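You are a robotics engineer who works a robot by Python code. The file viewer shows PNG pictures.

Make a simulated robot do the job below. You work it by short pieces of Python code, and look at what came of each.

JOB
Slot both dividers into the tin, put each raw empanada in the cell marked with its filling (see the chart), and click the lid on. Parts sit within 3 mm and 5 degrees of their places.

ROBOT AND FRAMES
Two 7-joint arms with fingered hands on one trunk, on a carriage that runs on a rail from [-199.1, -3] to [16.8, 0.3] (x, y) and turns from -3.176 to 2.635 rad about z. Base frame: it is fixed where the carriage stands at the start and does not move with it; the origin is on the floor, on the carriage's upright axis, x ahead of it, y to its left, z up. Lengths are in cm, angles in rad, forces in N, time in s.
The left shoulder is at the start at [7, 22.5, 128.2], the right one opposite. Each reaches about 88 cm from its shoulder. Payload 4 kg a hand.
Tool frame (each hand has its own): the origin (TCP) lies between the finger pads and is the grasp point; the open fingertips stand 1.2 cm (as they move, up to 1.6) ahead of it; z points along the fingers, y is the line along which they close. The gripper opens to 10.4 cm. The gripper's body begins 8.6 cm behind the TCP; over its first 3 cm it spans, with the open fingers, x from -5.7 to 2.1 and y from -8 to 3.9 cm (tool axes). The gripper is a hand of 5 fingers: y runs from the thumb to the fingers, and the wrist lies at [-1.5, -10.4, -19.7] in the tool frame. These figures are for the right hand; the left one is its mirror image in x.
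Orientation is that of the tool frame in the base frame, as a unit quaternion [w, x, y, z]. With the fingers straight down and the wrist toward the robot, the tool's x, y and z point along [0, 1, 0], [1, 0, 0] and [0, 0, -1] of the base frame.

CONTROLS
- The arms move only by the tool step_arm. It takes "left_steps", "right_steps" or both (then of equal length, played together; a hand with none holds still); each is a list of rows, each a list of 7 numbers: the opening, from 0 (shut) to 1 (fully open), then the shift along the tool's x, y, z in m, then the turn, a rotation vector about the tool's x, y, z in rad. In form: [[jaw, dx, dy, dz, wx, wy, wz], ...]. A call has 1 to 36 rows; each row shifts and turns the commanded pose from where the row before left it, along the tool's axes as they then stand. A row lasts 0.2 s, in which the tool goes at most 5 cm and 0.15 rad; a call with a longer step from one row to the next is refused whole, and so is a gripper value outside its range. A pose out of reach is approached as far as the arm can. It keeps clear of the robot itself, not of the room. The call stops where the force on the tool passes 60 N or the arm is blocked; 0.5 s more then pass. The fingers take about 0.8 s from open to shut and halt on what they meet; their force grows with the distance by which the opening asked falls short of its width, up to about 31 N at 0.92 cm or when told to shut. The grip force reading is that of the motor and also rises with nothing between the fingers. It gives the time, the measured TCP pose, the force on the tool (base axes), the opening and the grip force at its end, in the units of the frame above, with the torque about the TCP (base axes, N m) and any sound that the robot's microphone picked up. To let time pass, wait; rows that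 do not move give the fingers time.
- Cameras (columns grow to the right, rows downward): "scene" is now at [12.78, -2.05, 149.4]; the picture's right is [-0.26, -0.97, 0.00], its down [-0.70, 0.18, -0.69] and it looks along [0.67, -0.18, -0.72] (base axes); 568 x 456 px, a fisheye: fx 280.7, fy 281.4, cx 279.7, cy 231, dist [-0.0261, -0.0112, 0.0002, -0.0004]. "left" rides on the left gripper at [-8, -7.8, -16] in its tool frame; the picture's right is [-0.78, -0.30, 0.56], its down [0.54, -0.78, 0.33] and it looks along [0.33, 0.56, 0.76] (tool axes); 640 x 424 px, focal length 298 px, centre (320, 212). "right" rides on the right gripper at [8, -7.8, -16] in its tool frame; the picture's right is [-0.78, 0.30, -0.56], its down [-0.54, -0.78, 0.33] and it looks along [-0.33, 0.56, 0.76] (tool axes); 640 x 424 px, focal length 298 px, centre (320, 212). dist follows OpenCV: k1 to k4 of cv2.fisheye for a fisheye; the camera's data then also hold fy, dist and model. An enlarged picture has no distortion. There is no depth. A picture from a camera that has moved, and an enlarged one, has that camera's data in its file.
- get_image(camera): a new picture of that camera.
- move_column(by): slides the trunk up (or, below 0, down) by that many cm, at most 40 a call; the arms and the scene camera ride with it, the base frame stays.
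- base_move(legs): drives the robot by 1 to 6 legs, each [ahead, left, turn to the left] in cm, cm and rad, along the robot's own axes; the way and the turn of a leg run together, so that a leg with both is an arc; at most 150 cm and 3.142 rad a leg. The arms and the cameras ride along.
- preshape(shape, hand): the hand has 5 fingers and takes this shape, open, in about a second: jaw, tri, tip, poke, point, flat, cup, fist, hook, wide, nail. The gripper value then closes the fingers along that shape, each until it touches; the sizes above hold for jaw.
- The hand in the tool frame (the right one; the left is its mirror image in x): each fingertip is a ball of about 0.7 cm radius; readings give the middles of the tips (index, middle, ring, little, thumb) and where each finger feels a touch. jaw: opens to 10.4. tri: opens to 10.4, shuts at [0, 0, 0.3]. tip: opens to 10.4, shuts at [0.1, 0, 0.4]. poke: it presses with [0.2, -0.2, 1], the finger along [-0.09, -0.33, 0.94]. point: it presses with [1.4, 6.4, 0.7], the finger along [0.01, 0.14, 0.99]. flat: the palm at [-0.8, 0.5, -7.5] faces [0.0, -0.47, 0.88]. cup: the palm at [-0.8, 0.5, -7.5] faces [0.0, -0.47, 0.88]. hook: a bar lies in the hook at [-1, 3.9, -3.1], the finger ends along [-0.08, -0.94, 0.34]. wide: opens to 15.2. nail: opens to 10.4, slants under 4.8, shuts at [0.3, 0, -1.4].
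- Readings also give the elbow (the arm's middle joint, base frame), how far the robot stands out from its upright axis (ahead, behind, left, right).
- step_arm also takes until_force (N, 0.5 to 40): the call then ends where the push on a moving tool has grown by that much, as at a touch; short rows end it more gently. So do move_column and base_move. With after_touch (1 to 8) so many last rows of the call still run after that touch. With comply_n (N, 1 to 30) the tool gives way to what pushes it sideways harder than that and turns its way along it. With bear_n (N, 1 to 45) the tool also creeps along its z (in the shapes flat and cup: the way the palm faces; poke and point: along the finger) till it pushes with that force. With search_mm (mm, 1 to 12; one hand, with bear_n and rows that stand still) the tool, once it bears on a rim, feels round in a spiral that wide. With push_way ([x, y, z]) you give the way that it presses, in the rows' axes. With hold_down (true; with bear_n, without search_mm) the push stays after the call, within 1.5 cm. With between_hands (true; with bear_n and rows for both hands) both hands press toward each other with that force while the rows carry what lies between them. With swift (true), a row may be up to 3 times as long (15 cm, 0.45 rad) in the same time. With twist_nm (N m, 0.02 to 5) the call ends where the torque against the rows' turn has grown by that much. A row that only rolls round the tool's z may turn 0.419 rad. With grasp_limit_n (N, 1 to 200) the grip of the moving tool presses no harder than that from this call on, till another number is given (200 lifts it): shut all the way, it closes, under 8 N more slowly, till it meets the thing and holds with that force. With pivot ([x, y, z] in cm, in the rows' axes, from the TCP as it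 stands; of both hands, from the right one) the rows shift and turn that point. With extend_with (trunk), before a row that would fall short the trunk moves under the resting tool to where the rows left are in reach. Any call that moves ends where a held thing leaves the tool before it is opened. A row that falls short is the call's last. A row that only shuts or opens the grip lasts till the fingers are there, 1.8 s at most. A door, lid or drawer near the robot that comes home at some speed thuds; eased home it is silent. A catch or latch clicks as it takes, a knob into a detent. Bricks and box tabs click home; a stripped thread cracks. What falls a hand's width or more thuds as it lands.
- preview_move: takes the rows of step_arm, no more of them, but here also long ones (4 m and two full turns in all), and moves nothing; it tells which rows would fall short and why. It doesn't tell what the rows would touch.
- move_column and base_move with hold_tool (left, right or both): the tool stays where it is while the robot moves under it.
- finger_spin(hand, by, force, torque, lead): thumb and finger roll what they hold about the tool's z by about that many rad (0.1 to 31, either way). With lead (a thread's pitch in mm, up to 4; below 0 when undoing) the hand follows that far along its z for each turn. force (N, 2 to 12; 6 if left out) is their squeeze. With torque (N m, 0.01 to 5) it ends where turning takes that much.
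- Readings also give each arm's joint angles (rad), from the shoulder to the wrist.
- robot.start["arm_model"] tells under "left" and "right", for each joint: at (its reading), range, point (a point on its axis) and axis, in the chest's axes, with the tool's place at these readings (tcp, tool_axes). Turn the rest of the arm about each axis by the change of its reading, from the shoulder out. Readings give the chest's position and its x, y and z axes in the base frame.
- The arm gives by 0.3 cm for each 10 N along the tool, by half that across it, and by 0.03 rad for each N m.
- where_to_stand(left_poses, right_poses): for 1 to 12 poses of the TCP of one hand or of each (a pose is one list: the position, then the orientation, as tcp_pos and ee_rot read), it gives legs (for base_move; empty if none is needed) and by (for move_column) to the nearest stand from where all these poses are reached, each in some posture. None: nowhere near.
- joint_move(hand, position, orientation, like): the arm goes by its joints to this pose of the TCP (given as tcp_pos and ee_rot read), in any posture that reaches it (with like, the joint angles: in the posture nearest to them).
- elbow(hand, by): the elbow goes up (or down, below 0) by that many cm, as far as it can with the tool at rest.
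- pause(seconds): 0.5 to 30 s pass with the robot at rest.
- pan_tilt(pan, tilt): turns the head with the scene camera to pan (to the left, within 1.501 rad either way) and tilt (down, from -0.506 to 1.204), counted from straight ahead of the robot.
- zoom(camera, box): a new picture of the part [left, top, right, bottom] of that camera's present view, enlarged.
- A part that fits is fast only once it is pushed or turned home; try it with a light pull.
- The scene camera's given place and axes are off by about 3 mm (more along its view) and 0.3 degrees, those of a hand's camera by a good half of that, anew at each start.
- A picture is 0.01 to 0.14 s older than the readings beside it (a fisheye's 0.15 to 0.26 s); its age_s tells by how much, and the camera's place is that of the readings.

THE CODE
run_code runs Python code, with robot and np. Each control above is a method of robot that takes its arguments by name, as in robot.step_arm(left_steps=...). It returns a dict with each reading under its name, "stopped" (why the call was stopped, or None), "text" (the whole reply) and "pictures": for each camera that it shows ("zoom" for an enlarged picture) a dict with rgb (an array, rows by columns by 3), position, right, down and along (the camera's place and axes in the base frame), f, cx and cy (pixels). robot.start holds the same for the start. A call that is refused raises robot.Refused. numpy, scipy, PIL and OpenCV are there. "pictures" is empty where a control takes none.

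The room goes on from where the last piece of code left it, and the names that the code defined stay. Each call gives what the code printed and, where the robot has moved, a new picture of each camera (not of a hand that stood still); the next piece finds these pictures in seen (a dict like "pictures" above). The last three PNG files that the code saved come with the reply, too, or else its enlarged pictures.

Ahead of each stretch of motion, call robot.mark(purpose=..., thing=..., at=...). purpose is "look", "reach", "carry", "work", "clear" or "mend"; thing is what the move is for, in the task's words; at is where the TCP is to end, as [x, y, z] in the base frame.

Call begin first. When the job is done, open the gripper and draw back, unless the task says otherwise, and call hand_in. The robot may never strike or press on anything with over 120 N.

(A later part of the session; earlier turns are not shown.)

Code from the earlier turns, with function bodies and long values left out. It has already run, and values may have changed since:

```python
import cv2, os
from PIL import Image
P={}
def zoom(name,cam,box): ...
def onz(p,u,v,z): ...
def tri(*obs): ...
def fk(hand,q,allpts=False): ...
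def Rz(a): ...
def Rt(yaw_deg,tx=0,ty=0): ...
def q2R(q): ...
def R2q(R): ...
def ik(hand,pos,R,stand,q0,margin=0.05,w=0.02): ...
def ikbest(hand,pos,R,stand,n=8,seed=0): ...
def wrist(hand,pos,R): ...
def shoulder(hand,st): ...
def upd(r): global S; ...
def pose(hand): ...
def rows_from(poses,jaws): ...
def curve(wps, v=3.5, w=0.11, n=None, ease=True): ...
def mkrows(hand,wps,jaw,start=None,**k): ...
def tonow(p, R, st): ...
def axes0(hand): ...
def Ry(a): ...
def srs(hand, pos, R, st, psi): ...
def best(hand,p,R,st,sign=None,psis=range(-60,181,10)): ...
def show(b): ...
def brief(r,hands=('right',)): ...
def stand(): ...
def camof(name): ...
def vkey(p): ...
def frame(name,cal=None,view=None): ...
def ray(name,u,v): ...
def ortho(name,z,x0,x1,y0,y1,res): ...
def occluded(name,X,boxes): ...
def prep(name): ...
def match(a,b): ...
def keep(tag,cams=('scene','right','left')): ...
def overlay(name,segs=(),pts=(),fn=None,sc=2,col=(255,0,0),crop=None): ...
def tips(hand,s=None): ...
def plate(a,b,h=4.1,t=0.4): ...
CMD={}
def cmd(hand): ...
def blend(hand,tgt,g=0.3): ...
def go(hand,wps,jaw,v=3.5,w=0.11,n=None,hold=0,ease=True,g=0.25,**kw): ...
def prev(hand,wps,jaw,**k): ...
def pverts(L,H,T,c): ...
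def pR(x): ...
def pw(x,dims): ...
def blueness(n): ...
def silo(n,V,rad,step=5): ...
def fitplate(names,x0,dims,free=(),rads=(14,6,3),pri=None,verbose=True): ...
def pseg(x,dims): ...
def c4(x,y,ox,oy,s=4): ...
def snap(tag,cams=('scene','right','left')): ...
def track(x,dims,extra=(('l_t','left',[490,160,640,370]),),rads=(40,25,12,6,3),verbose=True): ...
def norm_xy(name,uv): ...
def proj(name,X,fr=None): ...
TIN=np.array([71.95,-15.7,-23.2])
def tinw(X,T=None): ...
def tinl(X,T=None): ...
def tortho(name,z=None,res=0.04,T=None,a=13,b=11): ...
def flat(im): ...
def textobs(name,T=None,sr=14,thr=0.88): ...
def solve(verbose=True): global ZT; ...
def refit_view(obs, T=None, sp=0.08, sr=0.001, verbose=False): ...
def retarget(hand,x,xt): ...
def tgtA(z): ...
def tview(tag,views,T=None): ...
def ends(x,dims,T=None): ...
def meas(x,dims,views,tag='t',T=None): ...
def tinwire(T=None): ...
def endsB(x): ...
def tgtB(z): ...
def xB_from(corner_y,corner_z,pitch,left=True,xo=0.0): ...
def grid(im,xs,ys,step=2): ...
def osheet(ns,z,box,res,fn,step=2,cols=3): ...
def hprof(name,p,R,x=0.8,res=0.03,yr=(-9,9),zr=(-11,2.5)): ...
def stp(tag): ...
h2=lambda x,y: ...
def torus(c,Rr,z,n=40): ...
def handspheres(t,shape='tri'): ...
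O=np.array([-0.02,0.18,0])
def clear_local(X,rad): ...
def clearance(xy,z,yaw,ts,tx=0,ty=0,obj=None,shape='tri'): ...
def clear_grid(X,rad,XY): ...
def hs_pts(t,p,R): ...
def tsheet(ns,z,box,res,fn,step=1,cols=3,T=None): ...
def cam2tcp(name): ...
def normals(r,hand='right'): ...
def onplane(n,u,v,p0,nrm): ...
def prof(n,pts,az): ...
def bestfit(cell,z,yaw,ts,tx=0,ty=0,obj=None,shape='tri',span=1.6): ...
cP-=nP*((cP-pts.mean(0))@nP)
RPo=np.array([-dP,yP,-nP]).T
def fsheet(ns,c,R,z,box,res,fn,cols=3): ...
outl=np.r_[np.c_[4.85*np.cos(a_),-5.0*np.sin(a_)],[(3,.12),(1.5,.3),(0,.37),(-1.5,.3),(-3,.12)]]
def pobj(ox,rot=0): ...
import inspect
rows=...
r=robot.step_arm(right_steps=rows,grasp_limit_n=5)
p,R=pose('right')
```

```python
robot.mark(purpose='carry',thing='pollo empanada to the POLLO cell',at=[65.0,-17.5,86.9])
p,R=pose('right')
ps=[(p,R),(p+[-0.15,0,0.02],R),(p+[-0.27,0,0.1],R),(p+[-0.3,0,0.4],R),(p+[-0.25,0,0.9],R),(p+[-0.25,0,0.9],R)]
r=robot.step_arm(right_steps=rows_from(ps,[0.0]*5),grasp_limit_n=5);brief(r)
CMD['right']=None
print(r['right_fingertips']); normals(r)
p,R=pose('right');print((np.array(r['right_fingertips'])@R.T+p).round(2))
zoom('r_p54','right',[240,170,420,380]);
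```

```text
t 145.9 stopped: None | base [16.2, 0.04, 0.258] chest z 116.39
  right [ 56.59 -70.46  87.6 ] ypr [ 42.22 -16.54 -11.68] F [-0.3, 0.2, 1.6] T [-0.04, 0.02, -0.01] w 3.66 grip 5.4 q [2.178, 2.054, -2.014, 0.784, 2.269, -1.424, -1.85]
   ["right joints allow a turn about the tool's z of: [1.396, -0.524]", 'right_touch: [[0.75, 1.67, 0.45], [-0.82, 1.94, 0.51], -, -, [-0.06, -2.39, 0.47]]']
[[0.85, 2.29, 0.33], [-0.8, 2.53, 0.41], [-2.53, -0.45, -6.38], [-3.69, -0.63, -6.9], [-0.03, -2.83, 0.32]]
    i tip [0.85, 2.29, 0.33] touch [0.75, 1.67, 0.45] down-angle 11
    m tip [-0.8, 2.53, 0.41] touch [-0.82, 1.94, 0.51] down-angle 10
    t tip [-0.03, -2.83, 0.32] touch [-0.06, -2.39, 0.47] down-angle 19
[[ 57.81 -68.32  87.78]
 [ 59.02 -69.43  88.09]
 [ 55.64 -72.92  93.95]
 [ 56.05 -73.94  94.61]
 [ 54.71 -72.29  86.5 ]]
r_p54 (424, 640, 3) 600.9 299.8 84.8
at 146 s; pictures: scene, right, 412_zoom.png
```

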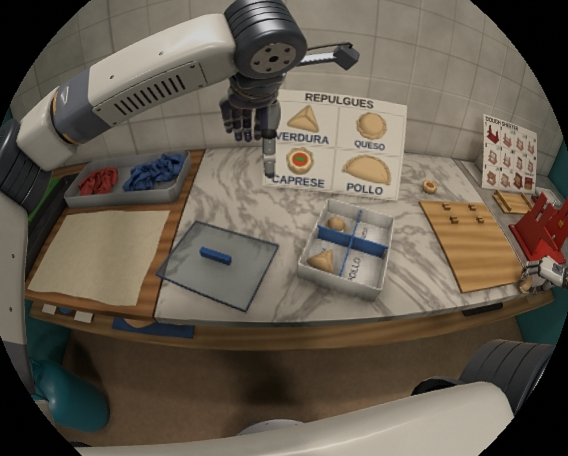

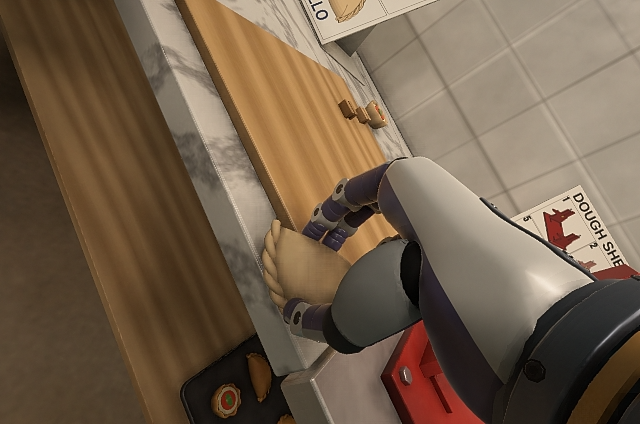

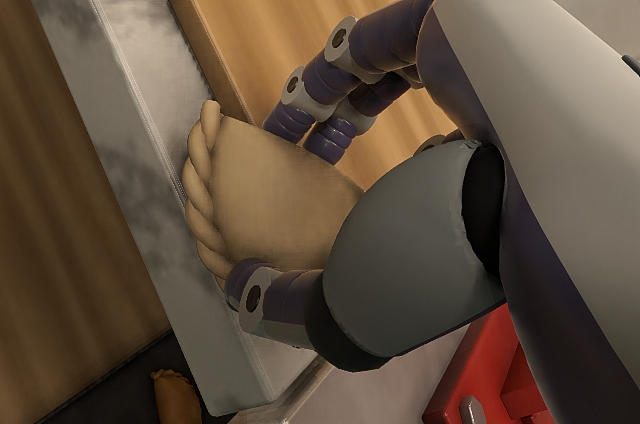

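```python
p,R=pose('right')
ps=[(p,R),(p+[0.0,0,0.3],R),(p+[0.05,0,0.75],R),(p+[0.1,0,1.1],R),(p+[0.1,0,1.1],R),(p+[0.1,0,1.1],R)]
r=robot.step_arm(right_steps=rows_from(ps,[0.0]*5),grasp_limit_n=5);brief(r)
CMD['right']=None
print(r['right_fingertips']); normals(r)
p,R=pose('right');print((np.array(r['right_fingertips'])@R.T+p).round(2))
zoom('r_p55','right',[240,170,420,380]);
```

```text
t 147.0 stopped: None | base [16.2, 0.04, 0.258] chest z 116.39
  right [ 56.72 -70.42  88.71] ypr [ 42.22 -16.54 -11.68] F [-0.2, -0.1, -0.4] T [0.03, 0.03, 0.0] w 3.64 grip 4.5 q [2.152, 2.051, -1.977, 0.798, 2.264, -1.431, -1.827]
   ["right joints allow a turn about the tool's z of: [1.396, -0.524]", 'left_mean force: [0.14, 0.12, 0.57]', 'right_mean force: [0.17, 0.23, 0.0]', 'right_touch: [[0.77, 1.77, 0.53], [-0.83, 1.97, 0.44], -, -, [-0.13, -2.39, 0.43]]']
[[0.95, 2.24, 0.41], [-0.84, 2.4, 0.42], [-2.53, -0.45, -6.38], [-3.69, -0.63, -6.9], [-0.03, -2.83, 0.32]]
    i tip [0.95, 2.24, 0.41] touch [0.77, 1.77, 0.53] down-angle 13
    m tip [-0.84, 2.4, 0.42] touch [-0.83, 1.97, 0.44] down-angle 3
    t tip [-0.03, -2.83, 0.32] touch [-0.13, -2.39, 0.43] down-angle 14
[[ 57.87 -68.24  88.78]
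 [ 59.08 -69.5   89.16]
 [ 55.77 -72.88  95.06]
 [ 56.18 -73.9   95.72]
 [ 54.84 -72.25  87.61]]
r_p55 (424, 640, 3) 600.9 299.8 84.8
at 147 s; pictures: scene, right, 415_zoom.png
```

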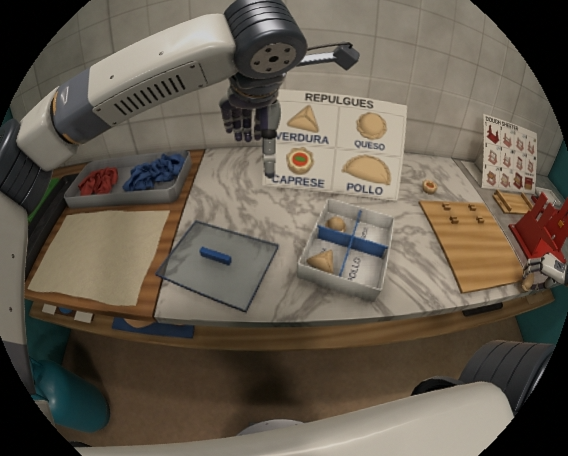

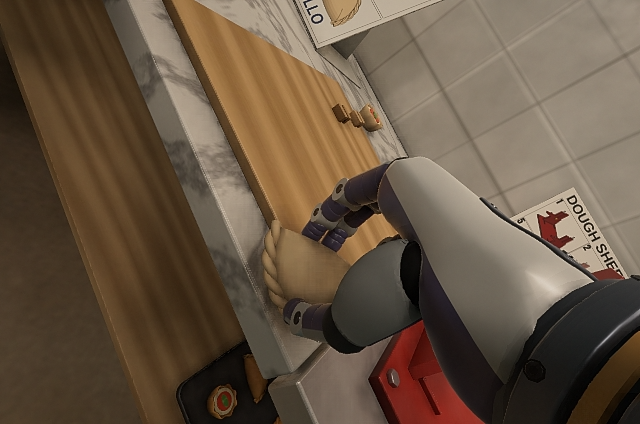

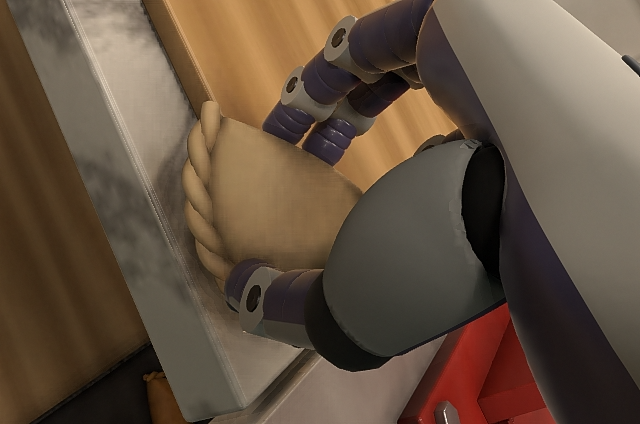

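```python
def gray(n): return cv2.GaussianBlur(cv2.cvtColor(P[n]['rgb'],cv2.COLOR_RGB2GRAY).astype(np.float32),(0,0),0.8)
Wp=np.c_[outl,np.zeros(len(outl))]@RPo.T+cP
overlay('r_p52',[Wp[:25]],fn='a.png',sc=3,crop=[150,60,420,340])
overlay('r_p53',[Wp[:25]],fn='b.png',sc=3,crop=[150,60,420,340])
overlay('r_p55',[],fn='c.png',sc=3,crop=[150,60,420,340])
ims=[np.array(Image.open(f)) for f in ('a.png','b.png','c.png')]
import os
for f in ('a.png','b.png','c.png'): os.remove(f)
Image.fromarray(np.concatenate([i[:,:620] for i in ims],1)).save('d.png')
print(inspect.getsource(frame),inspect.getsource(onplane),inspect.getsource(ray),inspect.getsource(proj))
```

```text
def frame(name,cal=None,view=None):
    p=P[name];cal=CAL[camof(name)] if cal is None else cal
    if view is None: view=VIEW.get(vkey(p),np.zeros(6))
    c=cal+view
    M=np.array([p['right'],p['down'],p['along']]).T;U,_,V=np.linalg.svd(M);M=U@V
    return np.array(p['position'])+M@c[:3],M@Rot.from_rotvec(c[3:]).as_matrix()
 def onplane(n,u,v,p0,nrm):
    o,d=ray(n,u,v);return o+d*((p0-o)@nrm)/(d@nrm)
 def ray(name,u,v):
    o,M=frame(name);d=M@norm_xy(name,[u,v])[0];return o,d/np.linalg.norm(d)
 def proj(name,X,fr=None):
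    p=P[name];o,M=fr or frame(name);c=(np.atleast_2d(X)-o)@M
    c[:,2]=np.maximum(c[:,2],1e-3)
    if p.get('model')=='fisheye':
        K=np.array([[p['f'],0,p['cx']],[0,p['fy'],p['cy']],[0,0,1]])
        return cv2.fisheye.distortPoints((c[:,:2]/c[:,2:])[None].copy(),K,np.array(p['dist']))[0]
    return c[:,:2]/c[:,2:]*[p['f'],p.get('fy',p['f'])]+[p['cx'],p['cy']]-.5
at 147 s; pictures: d.png
```

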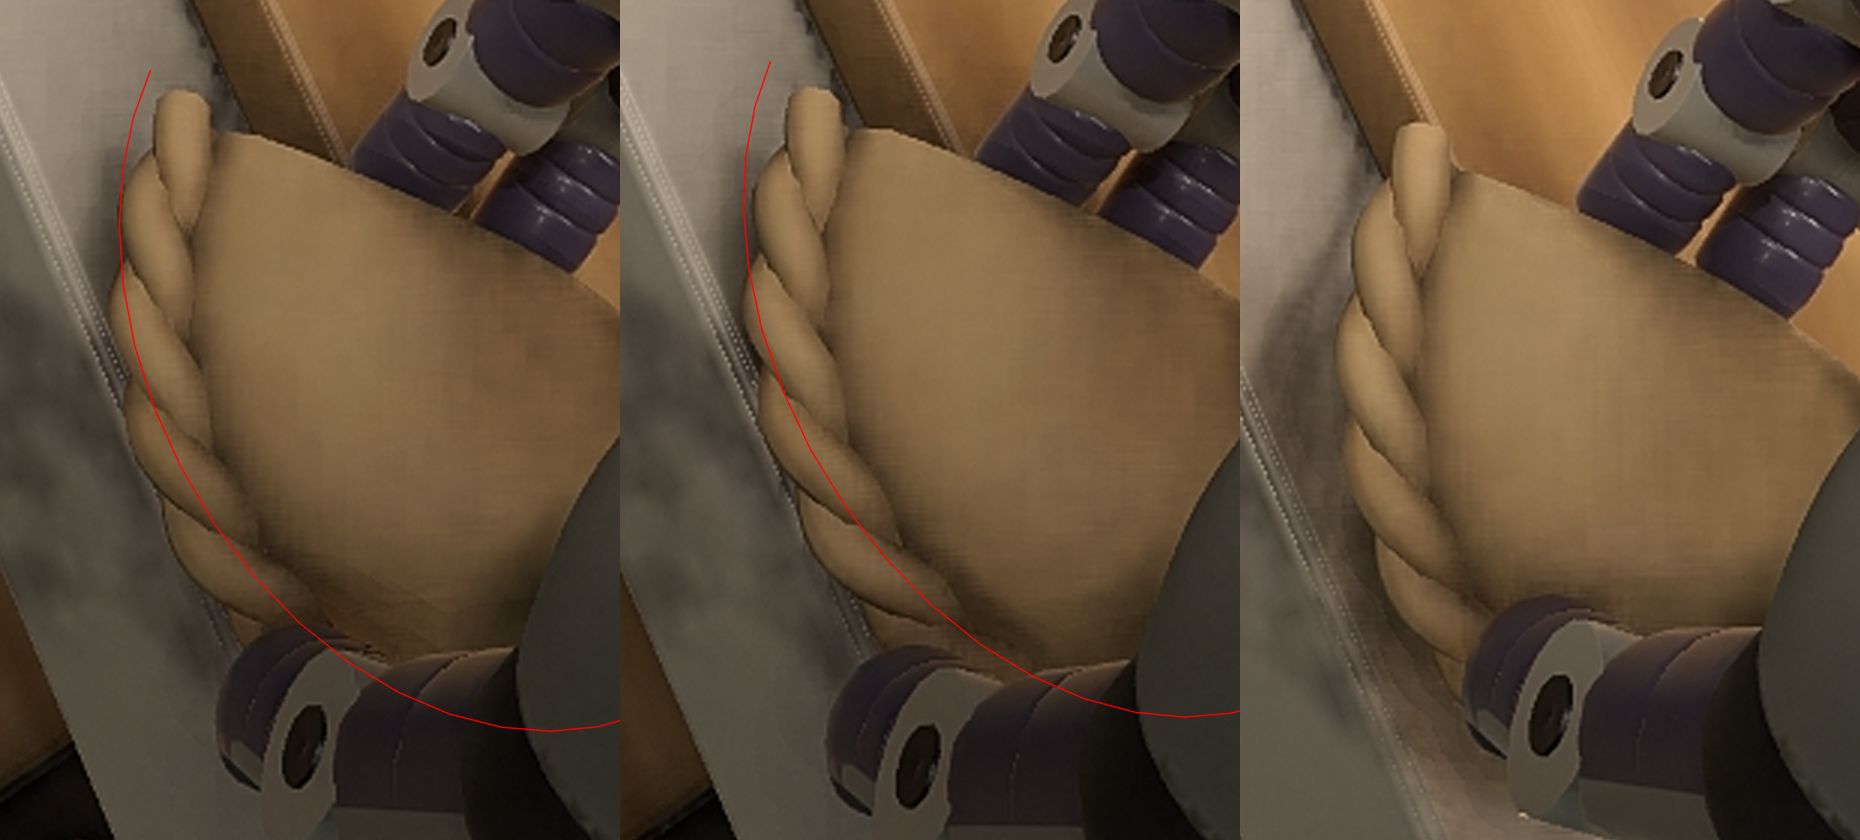

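```python
def pobj2(ox,oy,rot=0,z=1.0):
    c,s=np.cos(np.radians(rot)),np.sin(np.radians(rot));o=outl@np.array([[c,s],[-s,c]])+[-ox,oy];return np.c_[o,np.full(len(o),z)]
ob=pobj2(0.85,1.95,0)
for yaw in (30,35,40,45,50,55,60,65,70,80,90):
    print(yaw,[ (round(a,2),b.round(2).tolist()) for a,b in [bestfit('pollo',87.2,yaw,(2.6,3.0),obj=ob),bestfit('pollo',87.2,yaw,(2.6,3.0),tx=-4,obj=ob)]])
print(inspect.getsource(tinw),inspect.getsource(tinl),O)
```

```text
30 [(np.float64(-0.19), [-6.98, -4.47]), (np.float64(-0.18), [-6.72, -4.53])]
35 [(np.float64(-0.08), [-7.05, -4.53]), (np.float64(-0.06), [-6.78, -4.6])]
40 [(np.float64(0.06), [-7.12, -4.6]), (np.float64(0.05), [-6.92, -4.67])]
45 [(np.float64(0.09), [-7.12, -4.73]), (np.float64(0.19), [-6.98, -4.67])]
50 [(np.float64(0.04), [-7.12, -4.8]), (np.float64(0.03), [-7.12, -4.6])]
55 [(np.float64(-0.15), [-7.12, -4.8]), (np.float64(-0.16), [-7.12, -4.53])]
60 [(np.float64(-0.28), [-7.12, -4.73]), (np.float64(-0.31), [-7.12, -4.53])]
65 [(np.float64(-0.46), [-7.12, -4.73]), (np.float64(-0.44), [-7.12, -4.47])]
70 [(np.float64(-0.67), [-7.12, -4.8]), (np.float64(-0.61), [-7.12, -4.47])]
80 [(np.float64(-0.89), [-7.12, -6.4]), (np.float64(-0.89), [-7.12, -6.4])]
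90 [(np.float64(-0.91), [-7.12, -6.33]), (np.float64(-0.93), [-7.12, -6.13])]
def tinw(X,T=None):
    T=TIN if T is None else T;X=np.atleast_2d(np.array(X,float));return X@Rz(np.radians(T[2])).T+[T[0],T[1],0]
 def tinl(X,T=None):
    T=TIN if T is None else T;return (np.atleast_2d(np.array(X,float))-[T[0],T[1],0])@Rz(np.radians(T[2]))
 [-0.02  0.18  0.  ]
at 147 s; pictures: none, as the robot has not moved
```

```python
hp=tinw(np.array([-6.8,-4.7,93.1])+O)[0];Rh=Rt(45+TIN[2],-3,0);print(hp)
p,R=pose('right')
wps=[((58.6,-67.5,90.3),Rt(39,-14,-9.5)),((62.5,-52,92.0),Rt(31,-8,-4)),((63.6,-33,93.4),Rt(24,-4,-1)),(hp,Rh)]
CMD['right']=None
prev('right',wps,0.0,v=3.0,w=0.08)
st=stand()
for a,b in wps:
    o=best('right',np.array(a,float),b,st,sign=-1);print(np.round(o[0],2),o[1],np.round(o[2],2),np.round(o[3],1))
```

```text
[ 63.901 -17.168  93.1  ]
21 every row is in reach
0.54 0 [-0.1   1.92 -1.46  1.05 -2.22 -1.29 -2.46] [ 38.4 -50.9 126.1]
0.54 130 [-0.61  0.81  1.17  1.75  1.52 -1.41 -0.81] [ 23.9 -47.8  97.8]
0.23 -60 [ 1.96 -0.04  1.97  2.28 -1.12 -1.55 -2.45] [ 59.8 -11.9 128.5]
0.04 30 [-0.41  2.47 -0.17  2.48  0.13 -0.49  2.26] [ 46.3 -37.2 139.9]
at 147 s; pictures: scene
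```

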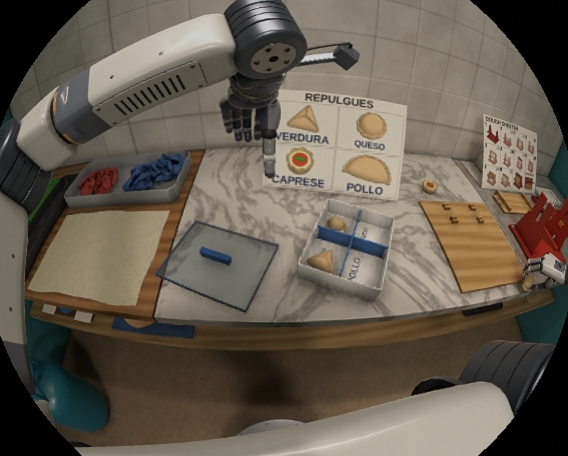

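```python
am=robot.start['arm_model']['right']
print([j['range'] for j in am['joints']] if 'joints' in am else am)
rows=mkrows('right',wps+[(hp+[0,0,-6.2],Rh)],0.0,v=3.0,w=0.08)
o=robot.preview_move(right_steps=rows);print(o['text'][:600]);print([k for k in o if k!='pictures'][:40])
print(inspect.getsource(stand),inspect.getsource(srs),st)
for dz in (0,4,8):
    s2=list(st);s2[3]=st[3]+dz
    for z in (93.1,87.0):
        print(dz,z,show(best('right',np.r_[hp[:2],z],Rh,s2)),'|',show(best('right',np.r_[hp[:2],z],Rh,s2,sign=-1)))
```

```text
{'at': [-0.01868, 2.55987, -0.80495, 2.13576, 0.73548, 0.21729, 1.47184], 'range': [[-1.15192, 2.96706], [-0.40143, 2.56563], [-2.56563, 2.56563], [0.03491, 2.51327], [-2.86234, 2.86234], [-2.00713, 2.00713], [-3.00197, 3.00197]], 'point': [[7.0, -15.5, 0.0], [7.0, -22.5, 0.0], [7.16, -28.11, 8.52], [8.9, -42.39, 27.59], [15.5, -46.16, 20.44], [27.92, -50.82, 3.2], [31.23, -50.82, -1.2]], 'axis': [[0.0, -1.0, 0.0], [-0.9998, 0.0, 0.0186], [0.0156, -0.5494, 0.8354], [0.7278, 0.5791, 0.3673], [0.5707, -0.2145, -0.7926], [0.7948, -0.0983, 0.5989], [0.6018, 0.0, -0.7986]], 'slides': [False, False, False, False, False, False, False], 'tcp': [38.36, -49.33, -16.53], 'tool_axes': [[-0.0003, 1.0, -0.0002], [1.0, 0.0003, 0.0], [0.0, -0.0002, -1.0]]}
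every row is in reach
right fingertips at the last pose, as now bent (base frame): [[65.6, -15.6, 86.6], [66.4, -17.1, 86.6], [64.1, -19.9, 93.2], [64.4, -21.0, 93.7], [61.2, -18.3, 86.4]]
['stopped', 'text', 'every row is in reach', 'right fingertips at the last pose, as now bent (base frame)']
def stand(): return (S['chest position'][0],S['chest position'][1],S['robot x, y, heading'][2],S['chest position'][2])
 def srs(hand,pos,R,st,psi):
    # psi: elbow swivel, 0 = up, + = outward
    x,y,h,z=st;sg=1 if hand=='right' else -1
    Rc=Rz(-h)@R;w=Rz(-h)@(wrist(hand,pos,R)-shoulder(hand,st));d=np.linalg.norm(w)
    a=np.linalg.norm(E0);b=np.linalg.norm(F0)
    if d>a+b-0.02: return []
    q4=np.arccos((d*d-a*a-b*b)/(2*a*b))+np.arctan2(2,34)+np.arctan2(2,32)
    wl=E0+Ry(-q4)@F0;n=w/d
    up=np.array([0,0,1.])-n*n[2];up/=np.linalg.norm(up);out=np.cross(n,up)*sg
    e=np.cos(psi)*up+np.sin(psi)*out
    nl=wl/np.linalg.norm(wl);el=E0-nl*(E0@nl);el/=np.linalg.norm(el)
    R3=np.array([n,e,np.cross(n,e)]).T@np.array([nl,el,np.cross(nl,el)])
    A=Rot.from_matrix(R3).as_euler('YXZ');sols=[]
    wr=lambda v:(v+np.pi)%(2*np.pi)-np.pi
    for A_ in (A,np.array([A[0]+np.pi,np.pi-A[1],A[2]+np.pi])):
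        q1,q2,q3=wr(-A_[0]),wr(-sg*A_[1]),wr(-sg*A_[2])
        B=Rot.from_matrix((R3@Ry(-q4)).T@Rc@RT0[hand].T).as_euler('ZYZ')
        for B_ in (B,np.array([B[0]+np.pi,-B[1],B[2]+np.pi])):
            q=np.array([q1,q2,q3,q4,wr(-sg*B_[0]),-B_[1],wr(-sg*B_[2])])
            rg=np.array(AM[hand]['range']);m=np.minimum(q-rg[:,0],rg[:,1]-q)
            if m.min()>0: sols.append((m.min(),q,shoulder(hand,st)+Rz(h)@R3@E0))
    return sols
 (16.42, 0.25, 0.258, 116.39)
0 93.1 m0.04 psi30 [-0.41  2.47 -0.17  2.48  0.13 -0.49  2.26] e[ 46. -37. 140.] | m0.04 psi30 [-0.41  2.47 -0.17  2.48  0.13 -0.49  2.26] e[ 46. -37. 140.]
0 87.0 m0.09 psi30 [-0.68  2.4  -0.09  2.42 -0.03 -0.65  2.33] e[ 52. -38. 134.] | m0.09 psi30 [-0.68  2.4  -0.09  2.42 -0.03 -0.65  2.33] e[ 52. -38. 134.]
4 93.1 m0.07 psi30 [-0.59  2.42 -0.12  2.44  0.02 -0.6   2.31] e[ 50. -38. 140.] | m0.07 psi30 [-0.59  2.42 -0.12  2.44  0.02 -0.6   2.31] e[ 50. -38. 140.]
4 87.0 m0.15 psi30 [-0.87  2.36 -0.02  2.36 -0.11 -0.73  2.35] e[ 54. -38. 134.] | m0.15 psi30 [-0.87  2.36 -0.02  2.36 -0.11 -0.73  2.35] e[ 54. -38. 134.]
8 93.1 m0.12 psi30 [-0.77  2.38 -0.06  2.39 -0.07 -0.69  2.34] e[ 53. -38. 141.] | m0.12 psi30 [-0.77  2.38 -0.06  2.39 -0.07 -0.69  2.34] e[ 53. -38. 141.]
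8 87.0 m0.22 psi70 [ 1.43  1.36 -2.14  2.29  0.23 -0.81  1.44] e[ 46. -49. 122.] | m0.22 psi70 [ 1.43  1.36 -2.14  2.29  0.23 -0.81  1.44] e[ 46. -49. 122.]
at 147 s; pictures: scene
```

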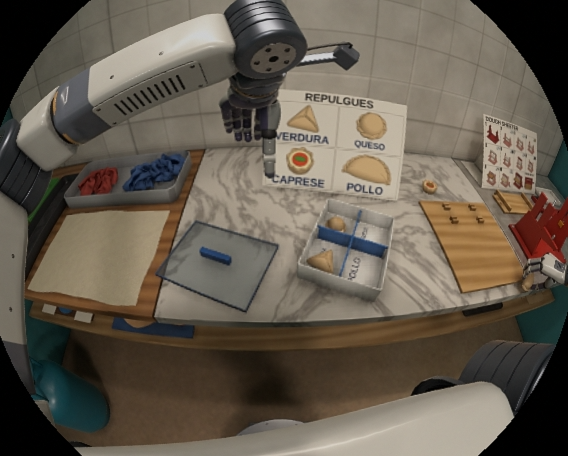

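```python
robot.mark(purpose='carry',thing='pollo empanada to the POLLO cell',at=[63.9,-17.2,87.2])
r=go('right',wps+[(hp,Rh)] if False else wps,0.0,v=3.0,w=0.08,hold=2,grasp_limit_n=5)
print(r['right_fingertips']); normals(r)
snap('56')
```

```text
t 151.7 stopped: None | base [16.2, 0.04, 0.258] chest z 116.06
  right [ 63.94 -17.19  93.19] ypr [22.01 -3.08  0.14] F [0.3, 0.0, -0.9] T [0.01, 0.0, -0.01] w 3.64 grip 5.3 q [1.499, 1.55, -1.665, 2.475, 0.862, -1.021, 1.004]
   ["right joints allow a turn about the tool's z of: [0.175, -4.014]", 'left_mean force: [-0.16, 0.45, -0.15]', 'right_mean force: [-0.09, 0.06, -0.37]', 'right_touch: [[0.86, 1.76, 0.53], [-0.89, 1.84, 0.46], -, -, [-0.12, -2.44, 0.46]]']
[[0.95, 2.24, 0.41], [-0.84, 2.4, 0.42], [-2.53, -0.45, -6.38], [-3.69, -0.63, -6.9], [0.12, -2.88, 0.29]]
    i tip [0.95, 2.24, 0.41] touch [0.86, 1.76, 0.53] down-angle 14
    m tip [-0.84, 2.4, 0.42] touch [-0.89, 1.84, 0.46] down-angle 4
    t tip [0.12, -2.88, 0.29] touch [-0.12, -2.44, 0.46] down-angle 19
at 152 s; pictures: scene, right
```

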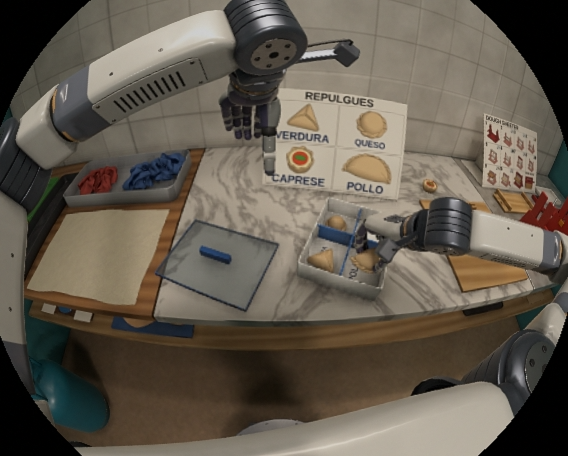

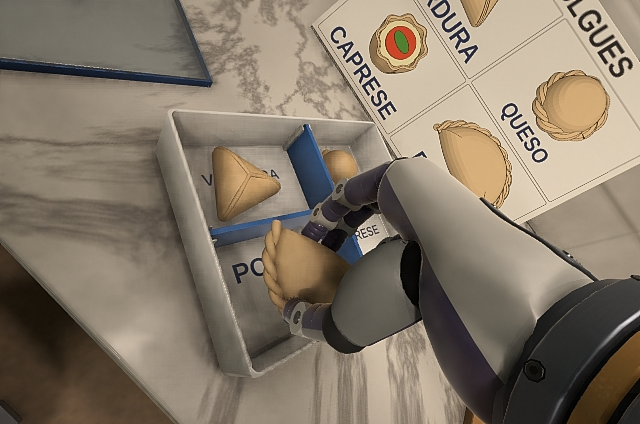

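```python
zoom('s_h56','scene',[300,205,400,305]);zoom('r_h56','right',[150,120,400,390])
Image.fromarray(P['left56']['rgb']).resize((1280,848)).save('l.png')
p,R=pose('right');ob=pobj2(0.85,1.95,0,1.1);W=ob@R.T+p
overlay('s_h56',list(tinwire())+[W[:25]],fn='a.png',sc=2)
overlay('r_h56',list(tinwire())+[W[:25]],fn='b.png',sc=2)
```

```text
s_h56 (568, 568, 3) 1418.6 -103.0 148.5
r_h56 (424, 640, 3) 467.4 390.7 144.5
at 152 s; pictures: l.png, a.png, b.png
```

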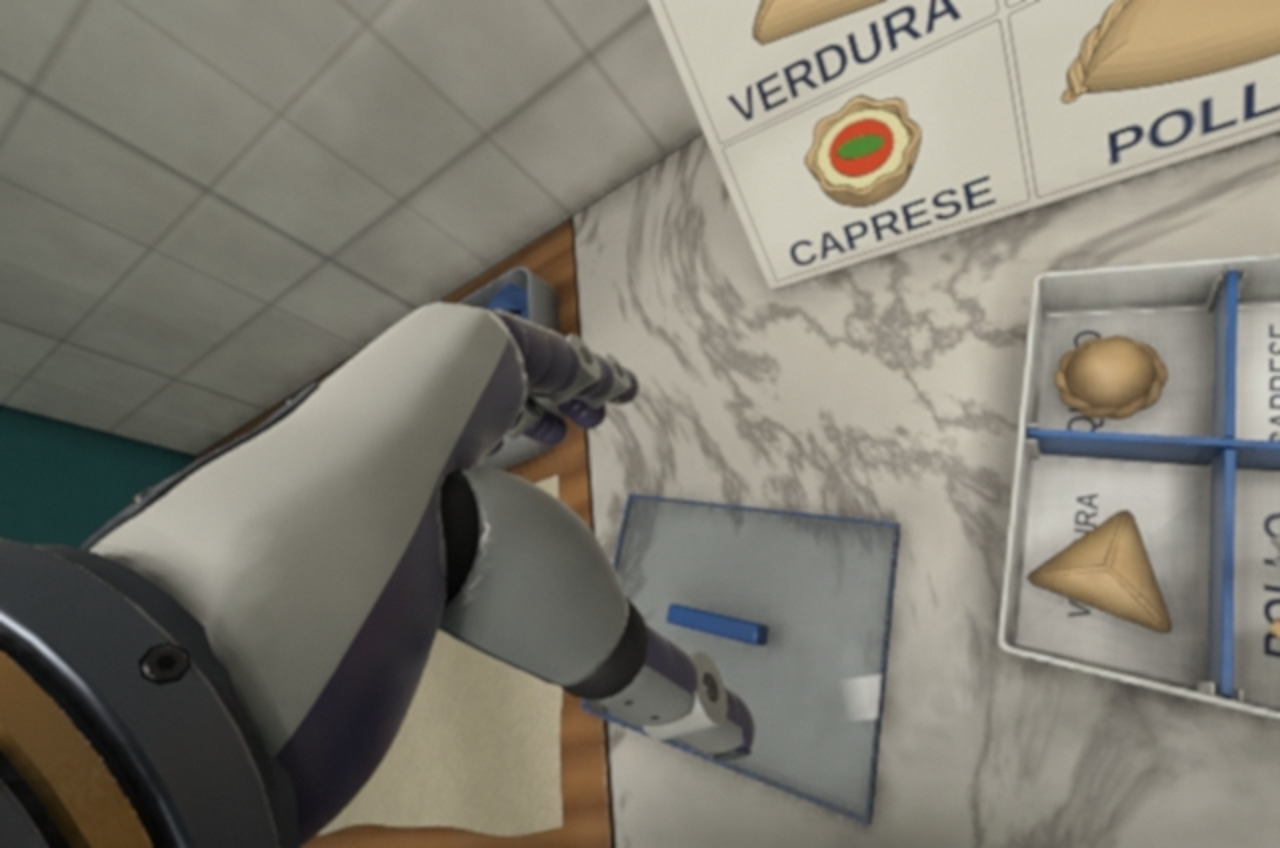

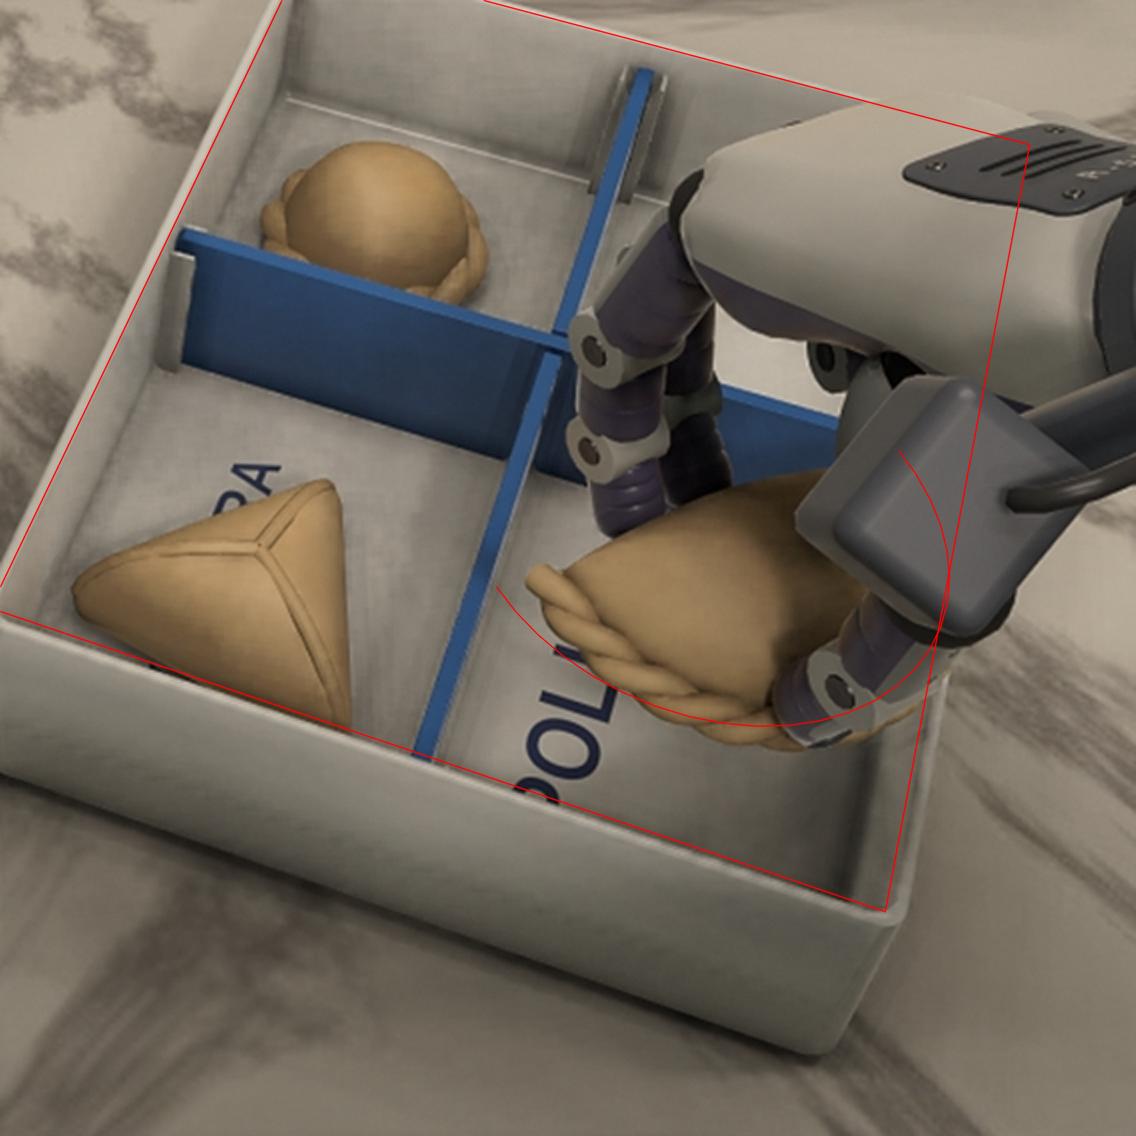

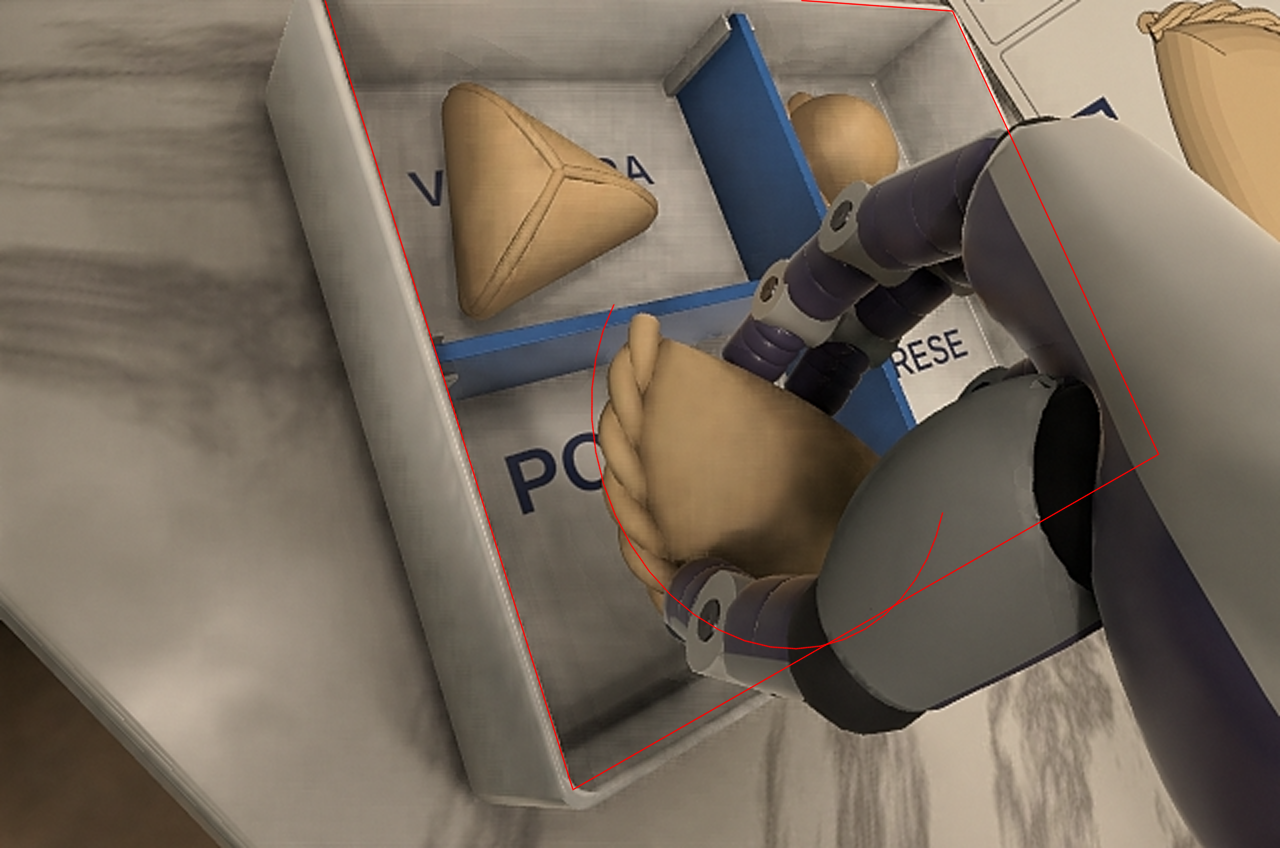

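```python
zoom('s_h57','scene',[345,240,392,287]);zoom('r_h57','right',[245,210,345,330]);zoom('l_h57','left',[560,250,640,370])
for n,f in (('s_h57','a.png'),('r_h57','b.png'),('l_h57','c.png')): overlay(n,[],fn=f,sc=2)
```

```text
s_h57 (568, 568, 3) 2118.9 -424.9 21.3
r_h57 (424, 640, 3) 1051.6 408.3 7.1
l_h57 (424, 640, 3) 1051.6 -490.7 -134.3
at 152 s; pictures: a.png, b.png, c.png
```

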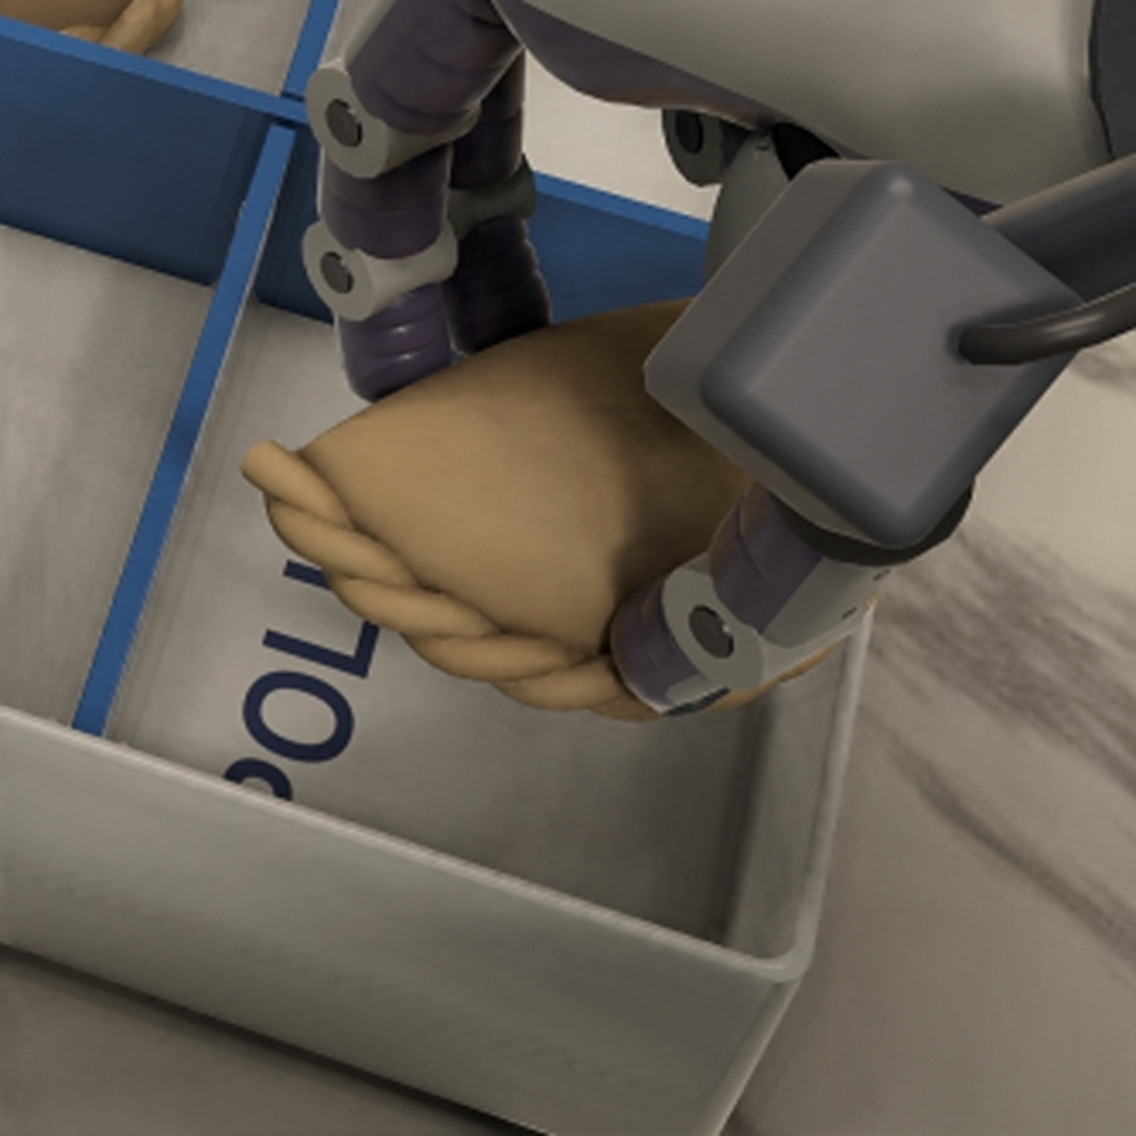

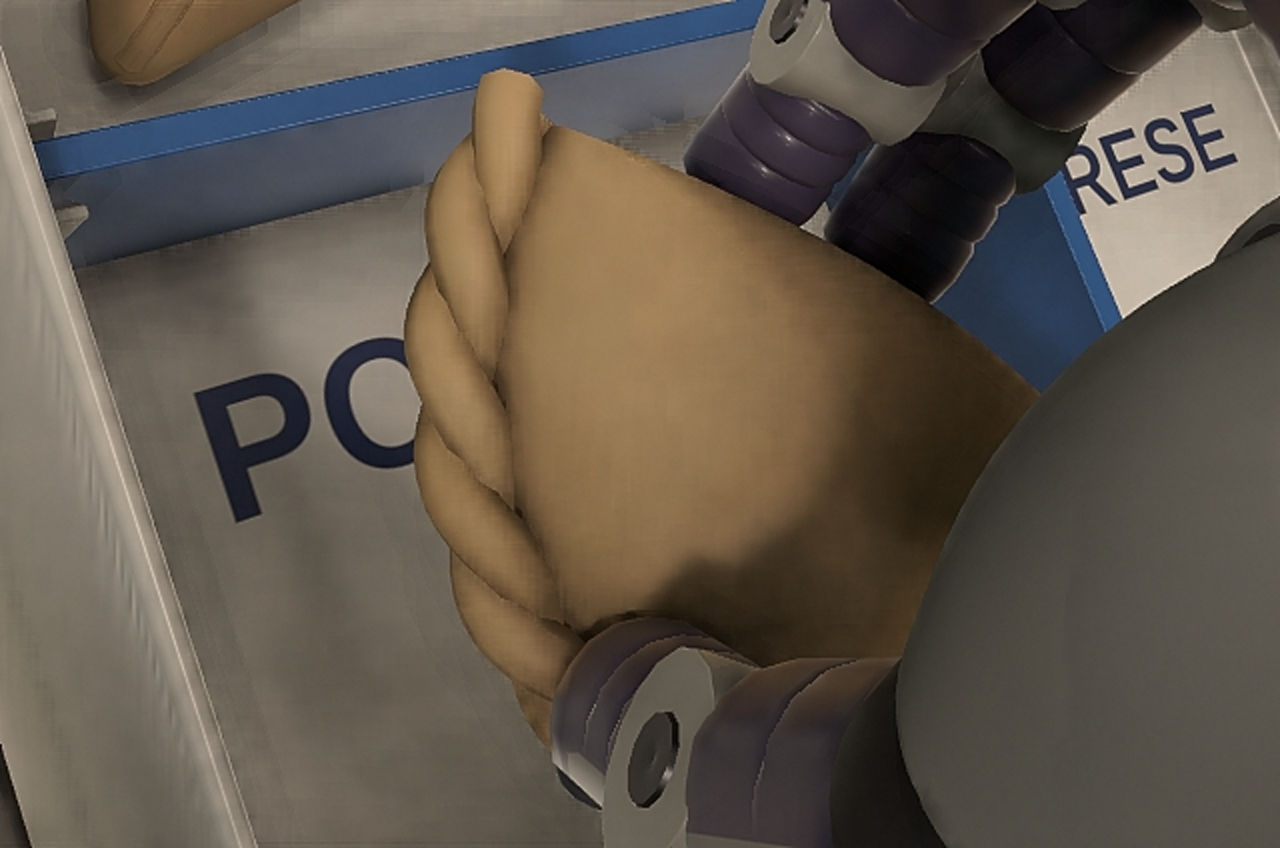

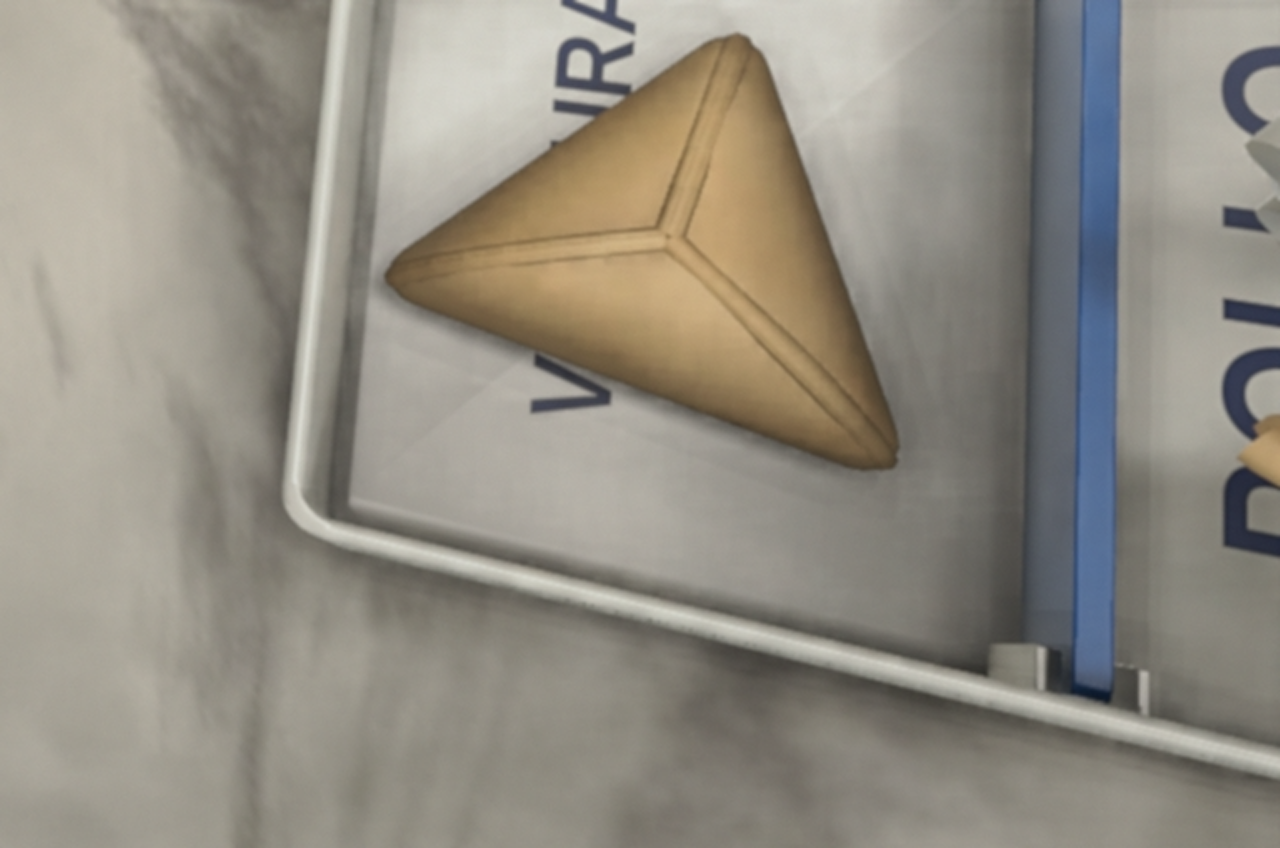

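```python
sp=[(257,455),(267,492),(328,578),(405,633),(495,683),(590,710)]
rp=[(510,80),(472,135),(428,265),(420,405),(452,555),(515,683)]
ns=tview('58',[('s_t','scene',[295,195,400,305]),('r_t','right',[150,120,400,390]),('l_t','left',[490,130,640,370])])
p,R=pose('right')
def rep(nm,X,e=None): print(nm,'world',X.round(2),'tin',(tinl(X)[0]-O).round(2),'tool',((X-p)@R).round(2),None if e is None else e.round(2))
X,e=tri(('s_h57',*h2(*sp[0])),('r_h57',*h2(*rp[0])),('l_h57',*h2(1252,445)));rep('tip',X,e)
for a,b in zip(sp,rp):
    X,e=tri(('s_h57',*h2(*a)),('r_h57',*h2(*b)));rep('n',X,e)
rep('tcp',p); print(cam2tcp('r_h57')[0],frame('s_h57')[0],frame('r_h57')[0])
```

```text
s_t58 {'s_t58': 3} [ 0.004 -0.011  0.022] [ 0.006  0.005 -0.   ] 0.18
r_t58 {'r_t58': 3} [-0.057 -0.054 -0.006] [-0.022  0.005  0.06 ] 0.53
l_t58 {'l_t58': 1} [-0.018  0.055  0.007] [-0.015 -0.008  0.012] 0.29
tip world [ 64.17 -13.31  92.88] tin [-8.07 -1.05 92.88] tool [3.51 1.65 0.4 ] [0.04 0.03 0.02]
n world [ 64.06 -13.29  93.02] tin [-8.18 -1.08 93.02] tool [3.57 1.56 0.26] [0.03 0.03]
n world [ 63.71 -13.46  92.61] tin [-8.44 -1.36 92.61] tool [3.55 1.15 0.66] [0.02 0.02]
n world [ 62.68 -14.13  92.19] tin [-9.12 -2.38 92.19] tool [ 3.31 -0.07  1.  ] [0.03 0.03]
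n world [ 61.8  -14.99  92.14] tin [-9.59 -3.52 92.14] tool [ 2.84 -1.21  0.99] [0.01 0.01]
n world [ 61.42 -16.21  91.57] tin [-9.46 -4.8  91.57] tool [ 1.85 -2.05  1.52] [0.02 0.02]
n world [ 61.28 -17.51  91.18] tin [-9.08 -6.05 91.18] tool [ 0.7  -2.69  1.87] [0.02 0.02]
tcp world [ 63.94 -17.19  93.19] tin [-6.76 -4.7  93.19] tool [0. 0. 0.] None
[ 63.928 -17.142  93.039] [ 29.395   1.383 136.938] [ 52.831 -12.973 108.756]
at 152 s; pictures: 431_zoom.png, 432_zoom.png, 433_zoom.png
```

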